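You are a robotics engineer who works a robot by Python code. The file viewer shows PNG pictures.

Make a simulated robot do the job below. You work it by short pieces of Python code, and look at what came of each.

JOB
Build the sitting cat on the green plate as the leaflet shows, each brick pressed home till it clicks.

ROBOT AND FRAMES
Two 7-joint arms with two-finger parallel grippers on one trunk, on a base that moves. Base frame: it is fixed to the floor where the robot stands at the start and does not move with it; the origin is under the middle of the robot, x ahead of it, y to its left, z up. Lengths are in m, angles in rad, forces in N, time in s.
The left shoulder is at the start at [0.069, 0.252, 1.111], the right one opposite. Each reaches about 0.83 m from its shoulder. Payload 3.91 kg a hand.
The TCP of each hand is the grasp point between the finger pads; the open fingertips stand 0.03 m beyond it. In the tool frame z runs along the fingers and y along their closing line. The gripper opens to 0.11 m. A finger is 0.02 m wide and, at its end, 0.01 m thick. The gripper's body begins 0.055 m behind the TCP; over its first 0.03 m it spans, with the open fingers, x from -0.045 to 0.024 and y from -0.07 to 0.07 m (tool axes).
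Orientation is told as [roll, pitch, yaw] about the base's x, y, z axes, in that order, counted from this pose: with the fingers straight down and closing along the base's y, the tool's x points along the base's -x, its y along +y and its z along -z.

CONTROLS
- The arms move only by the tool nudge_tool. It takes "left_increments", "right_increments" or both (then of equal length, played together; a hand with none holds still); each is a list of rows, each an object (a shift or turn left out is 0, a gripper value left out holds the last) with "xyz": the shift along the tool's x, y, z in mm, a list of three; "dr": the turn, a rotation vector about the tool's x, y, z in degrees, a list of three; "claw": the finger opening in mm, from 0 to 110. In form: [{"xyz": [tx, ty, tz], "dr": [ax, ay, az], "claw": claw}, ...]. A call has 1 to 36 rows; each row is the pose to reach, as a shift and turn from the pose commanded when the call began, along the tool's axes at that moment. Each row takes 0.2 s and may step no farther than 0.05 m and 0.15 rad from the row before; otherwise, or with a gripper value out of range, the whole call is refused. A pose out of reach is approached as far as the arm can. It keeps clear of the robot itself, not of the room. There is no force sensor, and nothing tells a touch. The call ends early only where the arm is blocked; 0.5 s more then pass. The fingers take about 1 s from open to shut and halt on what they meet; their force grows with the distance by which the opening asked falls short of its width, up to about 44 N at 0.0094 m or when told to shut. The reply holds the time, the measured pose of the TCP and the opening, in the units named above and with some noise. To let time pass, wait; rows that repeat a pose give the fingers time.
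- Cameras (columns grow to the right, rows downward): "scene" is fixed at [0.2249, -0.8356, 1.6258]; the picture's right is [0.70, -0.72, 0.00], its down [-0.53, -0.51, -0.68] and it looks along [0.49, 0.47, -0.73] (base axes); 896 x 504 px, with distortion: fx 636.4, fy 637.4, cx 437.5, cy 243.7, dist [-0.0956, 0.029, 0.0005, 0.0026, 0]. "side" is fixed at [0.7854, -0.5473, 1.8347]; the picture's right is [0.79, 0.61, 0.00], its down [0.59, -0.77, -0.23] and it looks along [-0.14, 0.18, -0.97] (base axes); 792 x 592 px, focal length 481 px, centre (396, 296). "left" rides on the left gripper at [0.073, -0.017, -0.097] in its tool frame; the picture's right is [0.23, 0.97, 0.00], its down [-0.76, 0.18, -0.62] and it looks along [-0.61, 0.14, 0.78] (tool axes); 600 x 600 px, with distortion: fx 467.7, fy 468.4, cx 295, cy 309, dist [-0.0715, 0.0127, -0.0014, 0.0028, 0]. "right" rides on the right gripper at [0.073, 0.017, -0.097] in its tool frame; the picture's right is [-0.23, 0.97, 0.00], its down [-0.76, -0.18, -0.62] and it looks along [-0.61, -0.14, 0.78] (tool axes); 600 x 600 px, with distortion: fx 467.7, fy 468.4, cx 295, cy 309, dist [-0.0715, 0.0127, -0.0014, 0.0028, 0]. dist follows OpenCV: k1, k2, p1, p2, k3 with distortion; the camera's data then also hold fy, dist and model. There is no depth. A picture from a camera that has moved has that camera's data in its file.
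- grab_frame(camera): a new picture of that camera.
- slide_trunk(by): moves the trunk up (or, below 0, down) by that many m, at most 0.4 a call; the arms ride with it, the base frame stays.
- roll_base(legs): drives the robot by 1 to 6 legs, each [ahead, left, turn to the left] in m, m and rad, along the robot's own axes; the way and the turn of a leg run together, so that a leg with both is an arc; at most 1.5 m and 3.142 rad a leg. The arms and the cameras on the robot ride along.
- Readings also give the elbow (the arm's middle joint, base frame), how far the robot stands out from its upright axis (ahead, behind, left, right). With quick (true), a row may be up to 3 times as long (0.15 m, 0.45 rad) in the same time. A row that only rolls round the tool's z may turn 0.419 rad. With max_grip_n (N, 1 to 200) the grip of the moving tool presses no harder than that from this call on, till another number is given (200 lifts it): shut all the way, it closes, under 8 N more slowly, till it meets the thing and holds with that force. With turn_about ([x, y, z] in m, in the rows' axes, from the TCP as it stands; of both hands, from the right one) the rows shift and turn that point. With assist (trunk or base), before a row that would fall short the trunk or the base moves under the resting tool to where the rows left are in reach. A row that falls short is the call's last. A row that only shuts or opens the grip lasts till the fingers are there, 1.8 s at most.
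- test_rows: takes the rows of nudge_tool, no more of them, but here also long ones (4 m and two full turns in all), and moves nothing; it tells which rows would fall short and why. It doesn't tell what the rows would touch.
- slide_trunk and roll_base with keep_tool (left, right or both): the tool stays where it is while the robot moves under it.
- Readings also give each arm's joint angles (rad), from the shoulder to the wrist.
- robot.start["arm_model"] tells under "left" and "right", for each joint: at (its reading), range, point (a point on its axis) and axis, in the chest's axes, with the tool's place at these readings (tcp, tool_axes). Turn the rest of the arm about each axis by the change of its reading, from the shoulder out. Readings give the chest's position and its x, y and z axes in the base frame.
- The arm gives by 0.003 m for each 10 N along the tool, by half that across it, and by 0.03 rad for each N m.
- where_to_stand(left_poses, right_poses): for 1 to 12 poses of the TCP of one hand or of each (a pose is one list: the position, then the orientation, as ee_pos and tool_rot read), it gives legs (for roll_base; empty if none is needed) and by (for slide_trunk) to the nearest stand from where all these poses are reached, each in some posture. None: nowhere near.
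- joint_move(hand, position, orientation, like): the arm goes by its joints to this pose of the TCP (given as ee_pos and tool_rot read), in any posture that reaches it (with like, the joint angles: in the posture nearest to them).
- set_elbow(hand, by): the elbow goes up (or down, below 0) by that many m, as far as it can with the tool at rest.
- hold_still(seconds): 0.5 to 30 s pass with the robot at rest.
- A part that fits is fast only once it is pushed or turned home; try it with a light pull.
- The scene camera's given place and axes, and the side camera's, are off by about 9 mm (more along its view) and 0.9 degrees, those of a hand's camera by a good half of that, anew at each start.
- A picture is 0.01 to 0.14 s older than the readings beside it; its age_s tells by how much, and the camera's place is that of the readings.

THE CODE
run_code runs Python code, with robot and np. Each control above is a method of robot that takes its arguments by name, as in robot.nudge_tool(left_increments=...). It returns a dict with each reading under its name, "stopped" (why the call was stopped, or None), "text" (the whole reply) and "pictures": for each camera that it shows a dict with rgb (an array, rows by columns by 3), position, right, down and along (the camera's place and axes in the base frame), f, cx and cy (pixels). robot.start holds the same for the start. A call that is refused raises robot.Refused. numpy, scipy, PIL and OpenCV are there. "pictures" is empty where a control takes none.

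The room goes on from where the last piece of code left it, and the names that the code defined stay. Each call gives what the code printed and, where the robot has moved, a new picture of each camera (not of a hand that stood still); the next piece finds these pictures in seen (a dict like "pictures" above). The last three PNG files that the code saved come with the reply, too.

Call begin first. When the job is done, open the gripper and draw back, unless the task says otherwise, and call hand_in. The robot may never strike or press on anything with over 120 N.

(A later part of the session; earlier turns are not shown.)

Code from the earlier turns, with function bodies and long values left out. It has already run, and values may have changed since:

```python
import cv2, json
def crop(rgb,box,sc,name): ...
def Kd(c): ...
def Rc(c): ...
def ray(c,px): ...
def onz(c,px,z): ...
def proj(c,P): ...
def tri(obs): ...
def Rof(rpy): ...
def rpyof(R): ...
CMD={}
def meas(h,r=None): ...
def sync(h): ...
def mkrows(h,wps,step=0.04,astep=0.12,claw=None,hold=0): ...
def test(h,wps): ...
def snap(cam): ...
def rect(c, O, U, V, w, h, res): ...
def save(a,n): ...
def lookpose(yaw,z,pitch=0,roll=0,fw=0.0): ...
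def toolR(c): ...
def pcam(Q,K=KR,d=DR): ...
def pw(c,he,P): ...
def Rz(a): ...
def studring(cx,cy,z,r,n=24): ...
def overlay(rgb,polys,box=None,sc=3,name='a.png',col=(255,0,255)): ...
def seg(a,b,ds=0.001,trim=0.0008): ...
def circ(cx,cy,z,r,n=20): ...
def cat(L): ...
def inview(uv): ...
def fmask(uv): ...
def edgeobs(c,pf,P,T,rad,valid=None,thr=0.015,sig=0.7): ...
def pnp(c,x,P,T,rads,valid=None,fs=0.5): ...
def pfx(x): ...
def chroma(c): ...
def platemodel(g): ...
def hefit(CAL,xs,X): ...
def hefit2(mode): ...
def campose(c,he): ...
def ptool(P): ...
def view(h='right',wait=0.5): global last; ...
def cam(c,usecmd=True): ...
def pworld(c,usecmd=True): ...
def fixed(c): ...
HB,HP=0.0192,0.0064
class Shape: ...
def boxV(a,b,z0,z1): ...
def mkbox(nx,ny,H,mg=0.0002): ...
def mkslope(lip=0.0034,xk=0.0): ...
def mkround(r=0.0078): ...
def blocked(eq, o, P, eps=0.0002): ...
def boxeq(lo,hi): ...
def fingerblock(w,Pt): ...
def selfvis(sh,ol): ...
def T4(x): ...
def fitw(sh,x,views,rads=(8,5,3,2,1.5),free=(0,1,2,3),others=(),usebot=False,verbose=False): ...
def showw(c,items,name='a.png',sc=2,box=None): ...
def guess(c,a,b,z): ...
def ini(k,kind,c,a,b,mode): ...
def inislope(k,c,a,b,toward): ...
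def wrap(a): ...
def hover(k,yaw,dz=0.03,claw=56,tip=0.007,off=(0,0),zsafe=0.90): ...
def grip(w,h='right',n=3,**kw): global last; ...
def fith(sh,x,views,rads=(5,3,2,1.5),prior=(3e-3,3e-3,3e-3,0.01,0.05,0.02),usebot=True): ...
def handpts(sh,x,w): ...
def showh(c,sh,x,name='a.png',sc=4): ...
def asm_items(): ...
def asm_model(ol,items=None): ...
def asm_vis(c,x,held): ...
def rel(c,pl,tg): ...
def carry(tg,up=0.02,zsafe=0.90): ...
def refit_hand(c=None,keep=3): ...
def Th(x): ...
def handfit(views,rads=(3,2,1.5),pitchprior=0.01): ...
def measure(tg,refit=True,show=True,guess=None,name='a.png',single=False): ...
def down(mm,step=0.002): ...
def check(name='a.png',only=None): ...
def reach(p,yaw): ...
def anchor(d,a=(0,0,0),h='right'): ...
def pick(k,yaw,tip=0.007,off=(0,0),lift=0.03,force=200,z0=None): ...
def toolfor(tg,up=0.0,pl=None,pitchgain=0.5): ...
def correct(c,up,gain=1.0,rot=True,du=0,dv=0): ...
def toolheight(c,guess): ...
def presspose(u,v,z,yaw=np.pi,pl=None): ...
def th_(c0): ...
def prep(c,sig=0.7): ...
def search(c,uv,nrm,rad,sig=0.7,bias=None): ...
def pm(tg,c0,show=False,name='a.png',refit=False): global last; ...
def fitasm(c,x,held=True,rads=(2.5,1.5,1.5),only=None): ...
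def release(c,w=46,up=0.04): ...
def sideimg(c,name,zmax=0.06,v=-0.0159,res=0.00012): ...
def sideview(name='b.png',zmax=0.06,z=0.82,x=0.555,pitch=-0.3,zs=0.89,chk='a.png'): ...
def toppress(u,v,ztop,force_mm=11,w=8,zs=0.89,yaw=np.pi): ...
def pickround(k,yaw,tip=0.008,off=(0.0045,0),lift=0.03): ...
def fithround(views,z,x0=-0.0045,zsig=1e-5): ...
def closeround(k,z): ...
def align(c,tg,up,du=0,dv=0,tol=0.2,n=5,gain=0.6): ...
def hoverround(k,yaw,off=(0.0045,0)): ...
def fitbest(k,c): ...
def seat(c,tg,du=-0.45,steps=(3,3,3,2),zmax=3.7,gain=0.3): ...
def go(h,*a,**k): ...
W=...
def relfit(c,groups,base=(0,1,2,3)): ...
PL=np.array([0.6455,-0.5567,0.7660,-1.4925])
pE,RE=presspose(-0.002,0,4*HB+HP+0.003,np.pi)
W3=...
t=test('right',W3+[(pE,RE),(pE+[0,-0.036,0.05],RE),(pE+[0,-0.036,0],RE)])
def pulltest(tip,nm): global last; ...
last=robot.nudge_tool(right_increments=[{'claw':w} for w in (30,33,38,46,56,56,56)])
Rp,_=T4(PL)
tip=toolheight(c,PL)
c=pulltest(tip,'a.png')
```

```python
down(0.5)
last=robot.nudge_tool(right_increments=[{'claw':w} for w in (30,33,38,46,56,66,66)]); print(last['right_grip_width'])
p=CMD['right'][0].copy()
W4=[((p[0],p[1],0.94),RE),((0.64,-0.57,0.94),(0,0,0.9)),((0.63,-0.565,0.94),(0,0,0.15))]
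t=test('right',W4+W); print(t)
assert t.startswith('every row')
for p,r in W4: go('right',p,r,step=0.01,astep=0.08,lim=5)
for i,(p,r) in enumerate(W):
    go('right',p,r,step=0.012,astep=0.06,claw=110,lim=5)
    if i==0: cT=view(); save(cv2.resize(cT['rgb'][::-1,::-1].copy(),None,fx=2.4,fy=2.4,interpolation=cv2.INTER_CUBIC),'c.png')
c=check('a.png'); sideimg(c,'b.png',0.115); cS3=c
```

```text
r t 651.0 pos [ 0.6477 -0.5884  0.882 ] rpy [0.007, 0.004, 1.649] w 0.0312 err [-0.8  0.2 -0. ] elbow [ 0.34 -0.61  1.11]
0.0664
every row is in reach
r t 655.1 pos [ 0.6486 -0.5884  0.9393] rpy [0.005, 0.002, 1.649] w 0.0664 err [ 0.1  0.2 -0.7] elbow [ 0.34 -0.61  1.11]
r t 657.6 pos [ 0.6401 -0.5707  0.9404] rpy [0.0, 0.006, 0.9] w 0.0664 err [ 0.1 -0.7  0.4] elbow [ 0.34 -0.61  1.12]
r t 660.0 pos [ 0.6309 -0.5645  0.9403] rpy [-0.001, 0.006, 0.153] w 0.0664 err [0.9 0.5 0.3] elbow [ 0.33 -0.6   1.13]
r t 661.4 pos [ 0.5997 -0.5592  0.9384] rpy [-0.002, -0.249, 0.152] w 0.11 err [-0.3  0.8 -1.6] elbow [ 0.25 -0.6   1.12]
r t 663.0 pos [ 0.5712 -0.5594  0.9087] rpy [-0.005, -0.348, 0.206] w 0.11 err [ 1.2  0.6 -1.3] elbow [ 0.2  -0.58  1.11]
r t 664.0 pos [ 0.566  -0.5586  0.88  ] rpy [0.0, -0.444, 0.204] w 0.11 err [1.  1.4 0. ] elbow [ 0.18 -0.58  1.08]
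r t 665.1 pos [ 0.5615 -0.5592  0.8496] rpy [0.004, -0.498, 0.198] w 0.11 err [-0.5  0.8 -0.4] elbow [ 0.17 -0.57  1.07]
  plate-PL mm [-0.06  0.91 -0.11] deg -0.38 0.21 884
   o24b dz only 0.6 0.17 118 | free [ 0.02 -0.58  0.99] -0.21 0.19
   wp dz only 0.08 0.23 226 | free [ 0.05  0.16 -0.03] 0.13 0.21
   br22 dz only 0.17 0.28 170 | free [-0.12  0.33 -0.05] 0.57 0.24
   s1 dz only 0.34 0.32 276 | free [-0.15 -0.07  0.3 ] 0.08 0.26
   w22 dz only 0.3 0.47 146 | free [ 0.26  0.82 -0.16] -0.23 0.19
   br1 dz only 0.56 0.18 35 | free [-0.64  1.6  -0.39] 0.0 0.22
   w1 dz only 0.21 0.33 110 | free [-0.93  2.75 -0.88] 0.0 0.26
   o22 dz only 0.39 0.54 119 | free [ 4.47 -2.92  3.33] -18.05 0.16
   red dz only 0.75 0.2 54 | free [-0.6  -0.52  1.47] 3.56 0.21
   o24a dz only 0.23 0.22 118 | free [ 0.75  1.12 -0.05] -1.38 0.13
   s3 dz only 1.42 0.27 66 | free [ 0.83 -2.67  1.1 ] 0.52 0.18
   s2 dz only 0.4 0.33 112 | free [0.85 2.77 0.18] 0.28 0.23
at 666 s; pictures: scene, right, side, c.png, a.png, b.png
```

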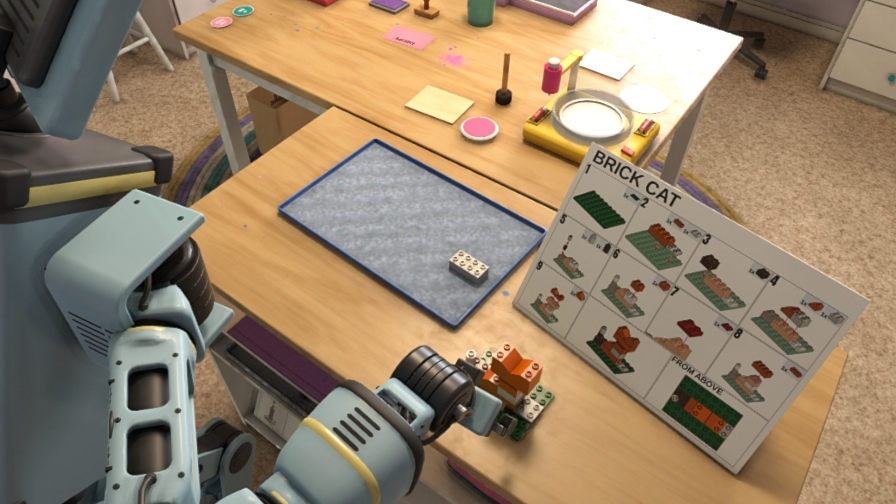

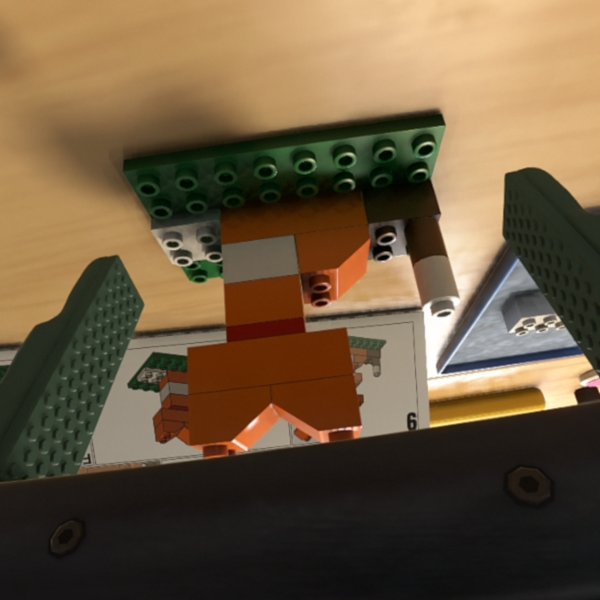

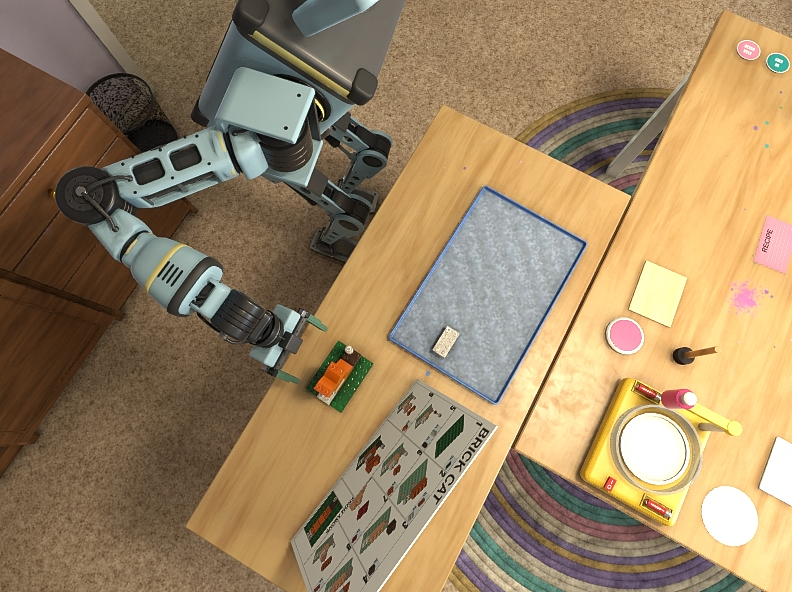

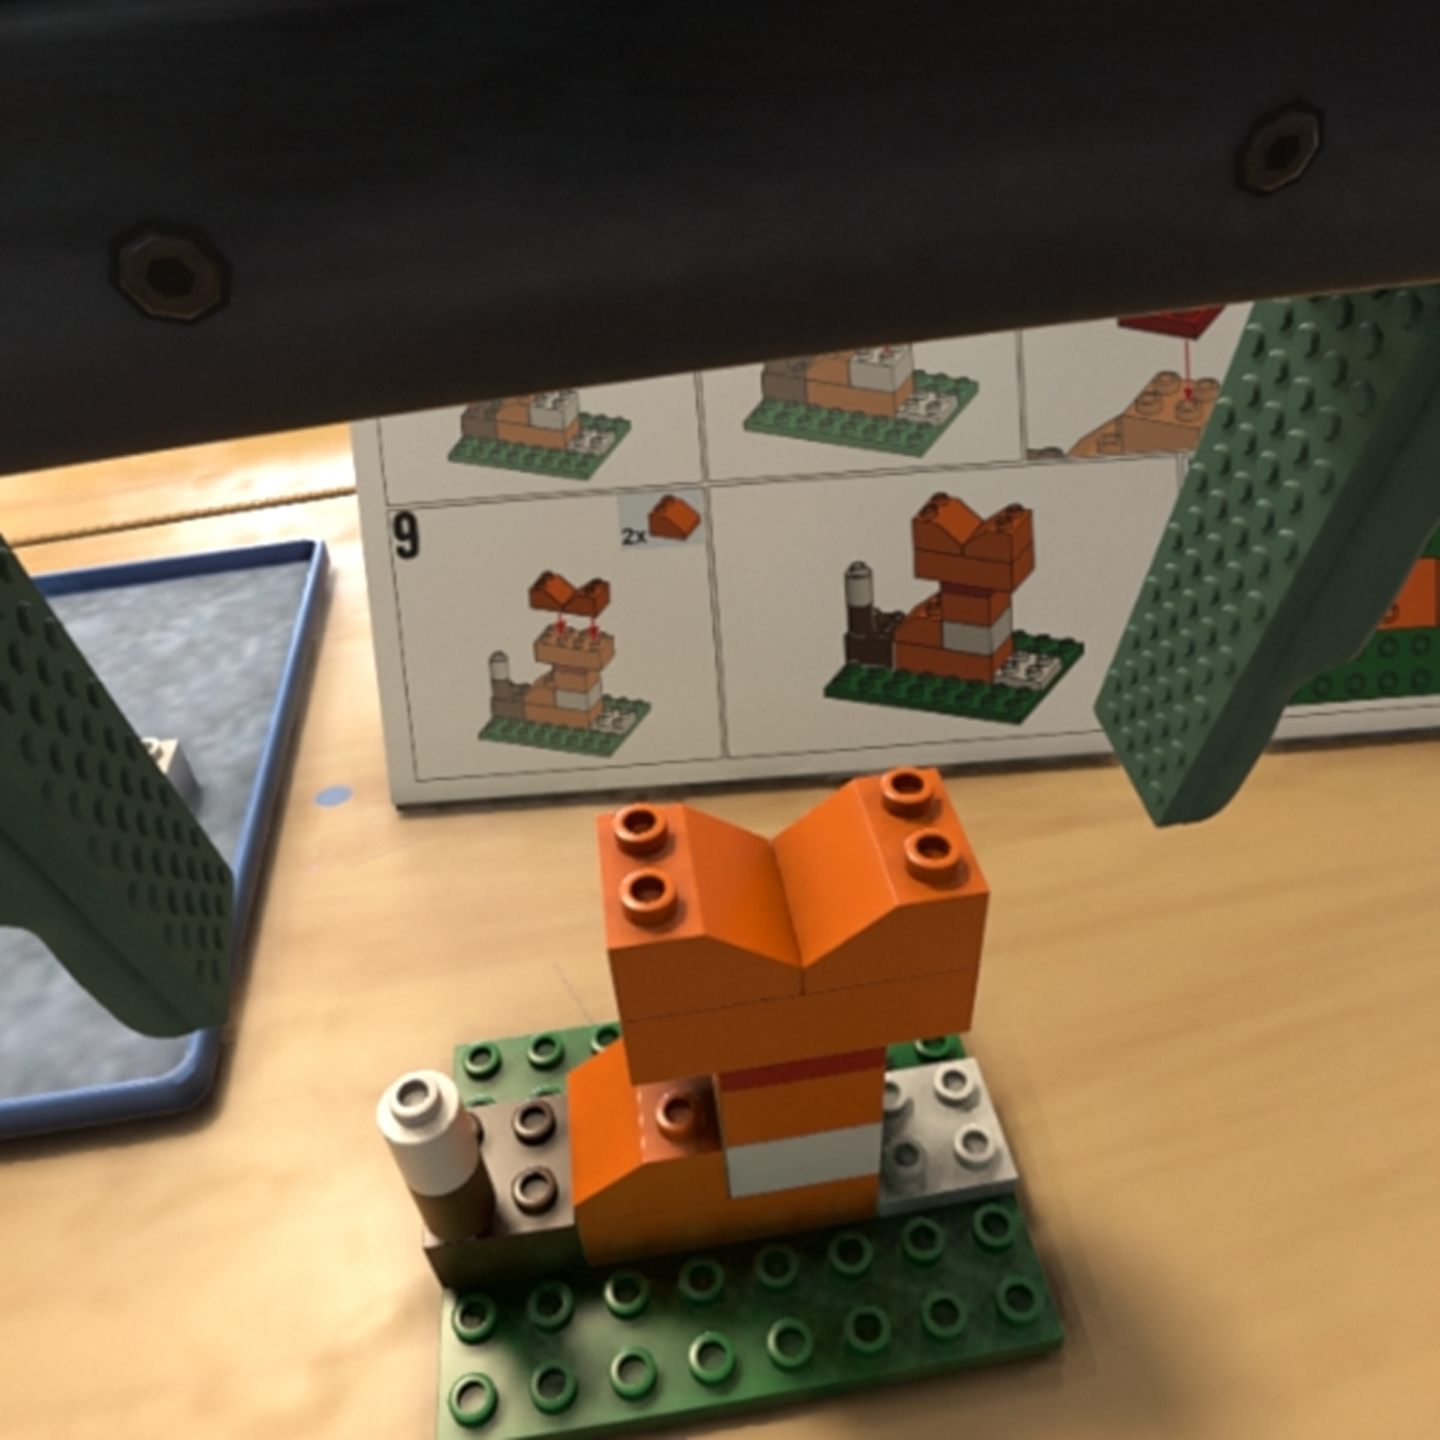

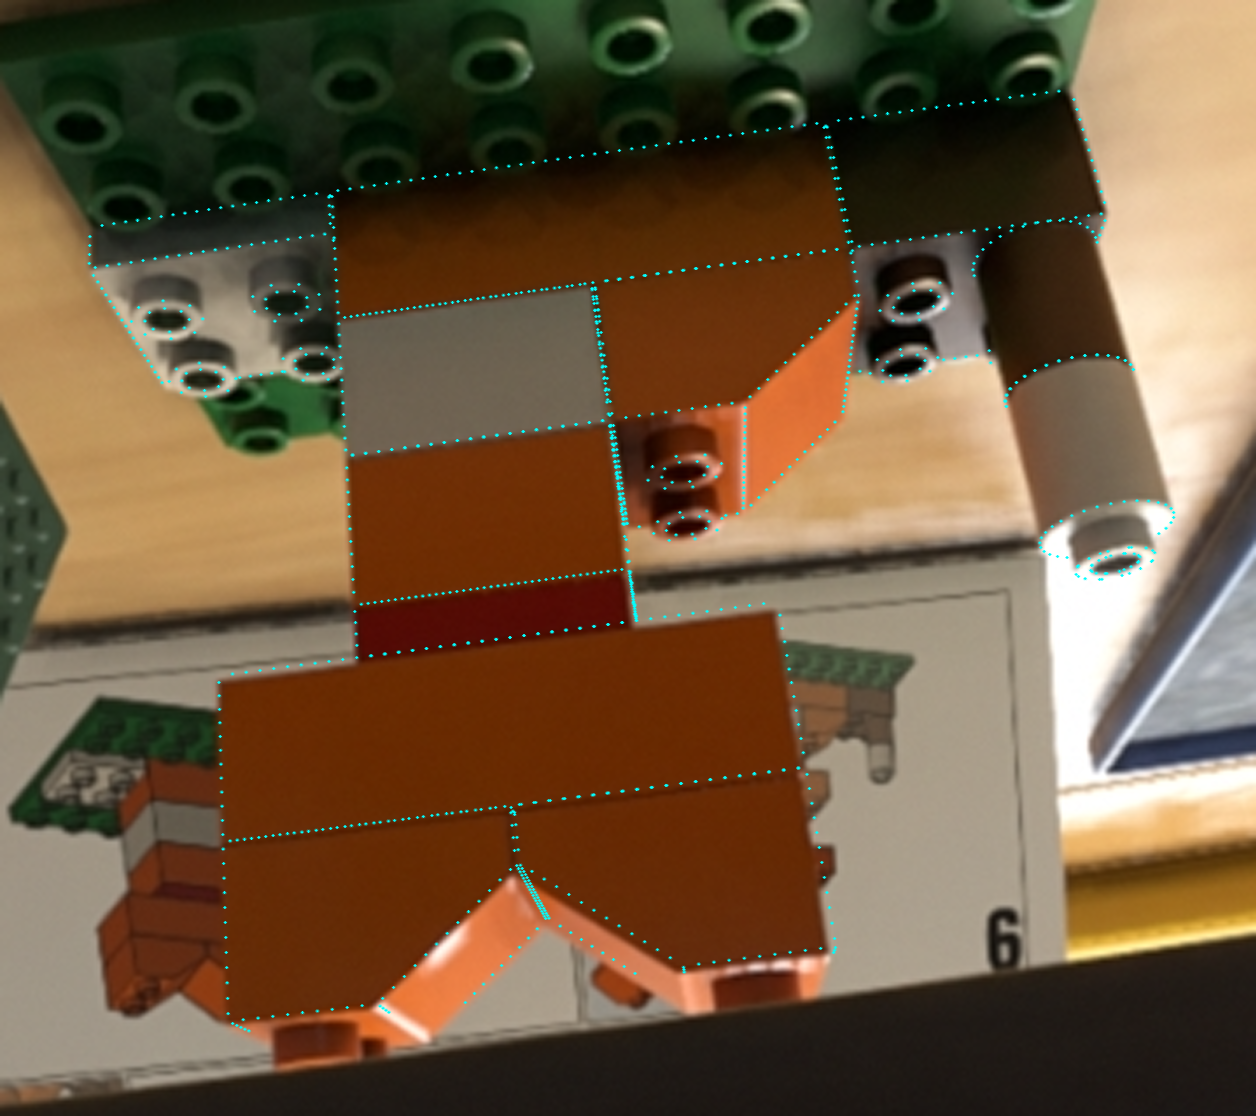

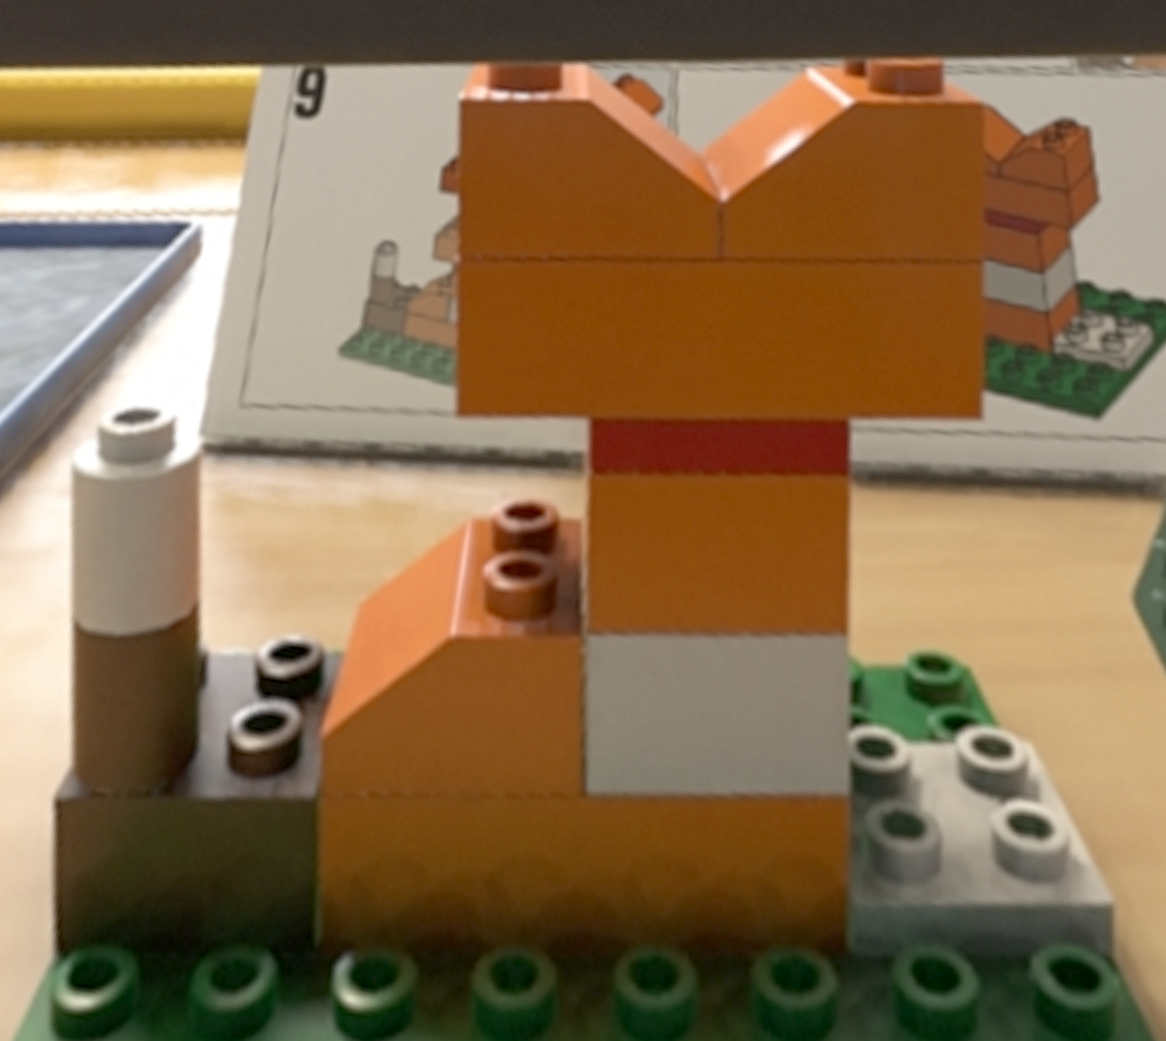

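```python
W5=[((0.565,-0.56,0.88),(0,-0.45,0.2)),((0.57,-0.56,0.91),(0,-0.35,0.2)),((0.585,-0.55,0.96),(0,-0.3,0.2)),((0.59,-0.50,1.01),(0,-0.3,0.25)),((0.60,-0.40,1.05),(0,-0.3,0.3))]
t=test('right',W5); print(t)
assert t.startswith('every row')
for p,r in W5: go('right',p,r,step=0.015,astep=0.06,lim=5)
last=robot.hold_still(seconds=2); print(last['text'])
s=snap('scene'); save(cv2.resize(s['rgb'][280:480,420:700],None,fx=4,fy=4,interpolation=cv2.INTER_CUBIC),'a.png')
save(np.vstack([robot.start['pictures']['scene']['rgb'],s['rgb']]),'b.png')
```

```text
every row is in reach
r t 666.6 pos [ 0.5654 -0.5594  0.8804] rpy [-0.002, -0.442, 0.2] w 0.11 err [0.4 0.6 0.4] elbow [ 0.18 -0.58  1.09]
r t 667.7 pos [ 0.5696 -0.559   0.9109] rpy [0.001, -0.348, 0.199] w 0.11 err [-0.4  1.   0.9] elbow [ 0.2  -0.58  1.1 ]
r t 668.9 pos [ 0.5855 -0.55    0.9618] rpy [0.001, -0.298, 0.197] w 0.11 err [0.5 0.  1.8] elbow [ 0.23 -0.59  1.12]
r t 670.3 pos [ 0.5903 -0.4998  1.0098] rpy [-0.004, -0.3, 0.254] w 0.11 err [ 0.3  0.2 -0.2] elbow [ 0.24 -0.6   1.13]
r t 672.3 pos [ 0.5998 -0.3996  1.0508] rpy [-0.009, -0.292, 0.3] w 0.11 err [-0.2  0.4  0.8] elbow [ 0.32 -0.61  1.14]
time_s: 674.3
left_ee_pos: [0.4096, 0.3804, 1.0301]
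left_tool_rot: [0.0, 0.0, 0.36]
left_grip_width: 0.1101
left_joint angles: [2.194, 1.236, -1.065, 2.159, -1.222, 2.014, -2.135]
left_elbow: [0.1749, 0.5247, 1.0776]
right_ee_pos: [0.5999, -0.3999, 1.0507]
right_tool_rot: [-0.003, -0.294, 0.299]
right_grip_width: 0.11
right_joint angles: [1.689, 2.1, -0.602, 2.337, 2.004, -1.541, 0.461]
right_elbow: [0.3204, -0.606, 1.1438]
trunk travel left (down, up): [-0.321, 0.193]
robot x, y, heading: [0.173, -0.0741, 0.357]
stands out: [0.432, 0.313, 0.632, 0.625]
chest position: [0.23, -0.0518, 1.0665]
chest axes: [[0.789, 0.2957, -0.5385], [-0.351, 0.9364, 0.0], [0.5043, 0.189, 0.8426]]
at 674 s; pictures: scene, right, side, a.png, b.png
```

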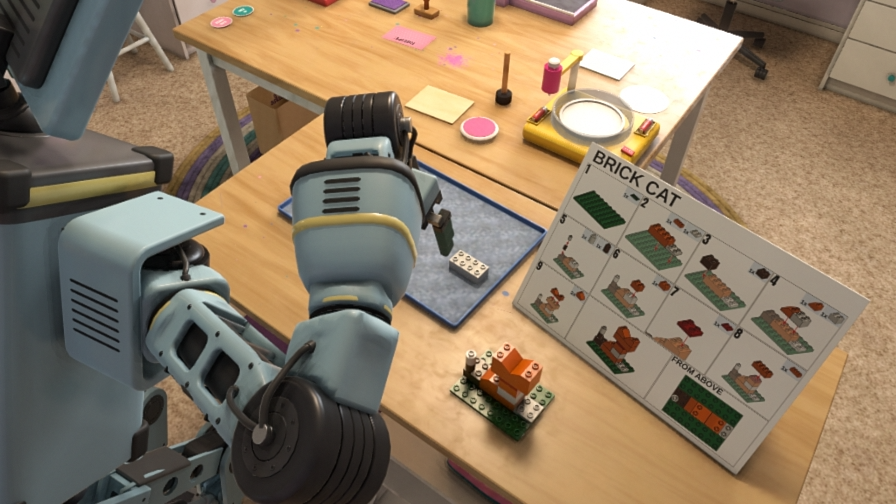

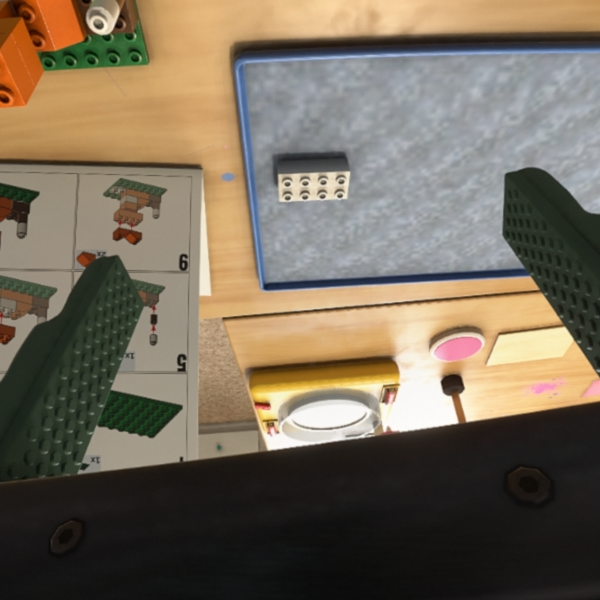

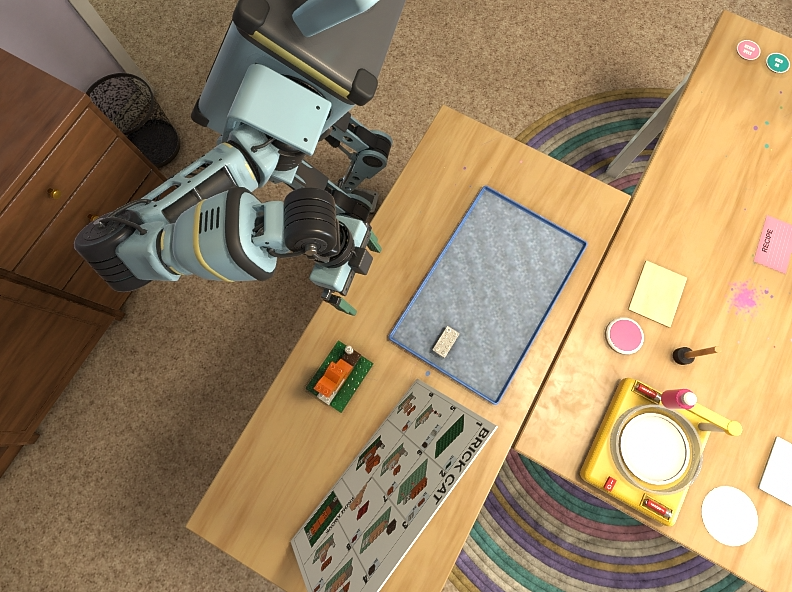

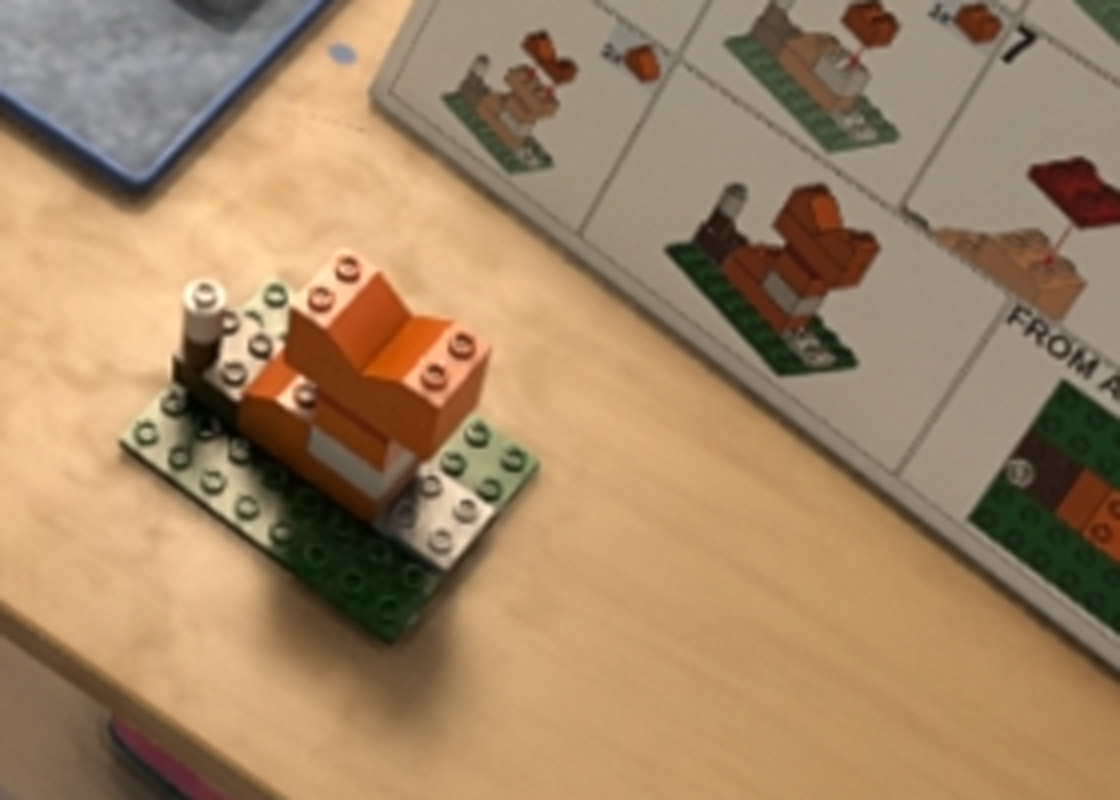

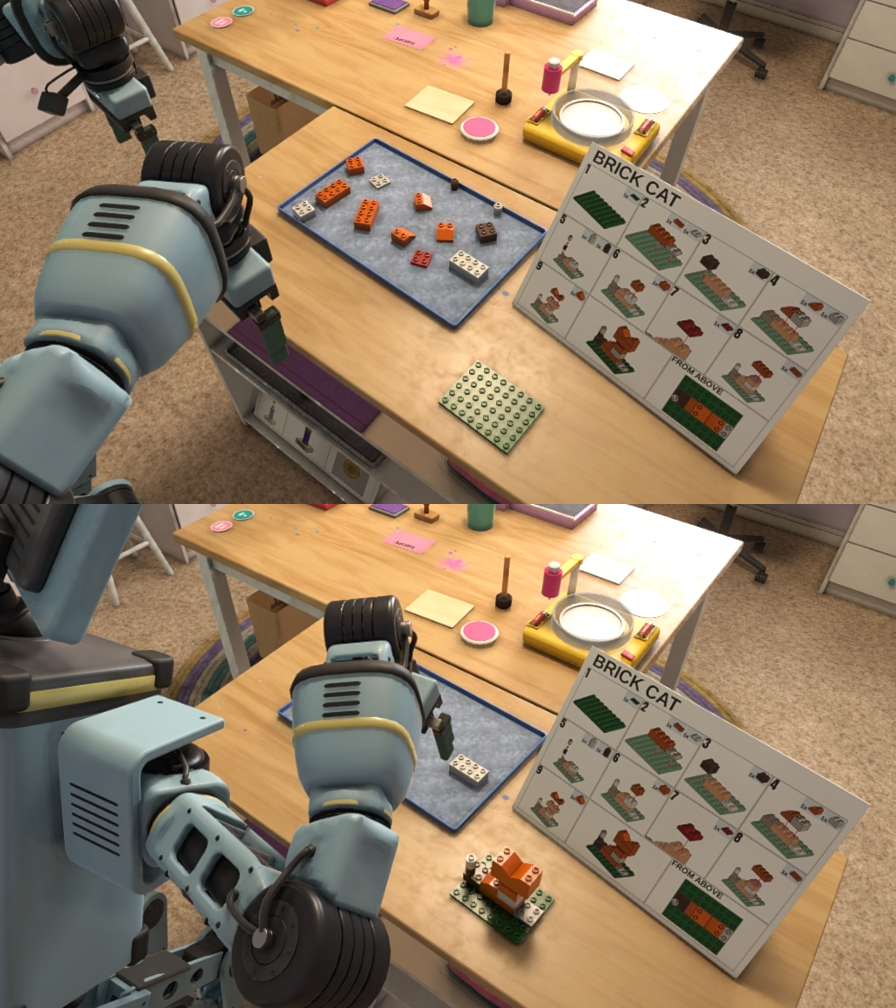

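Request:
hand_in()

```text
Handed in.
```

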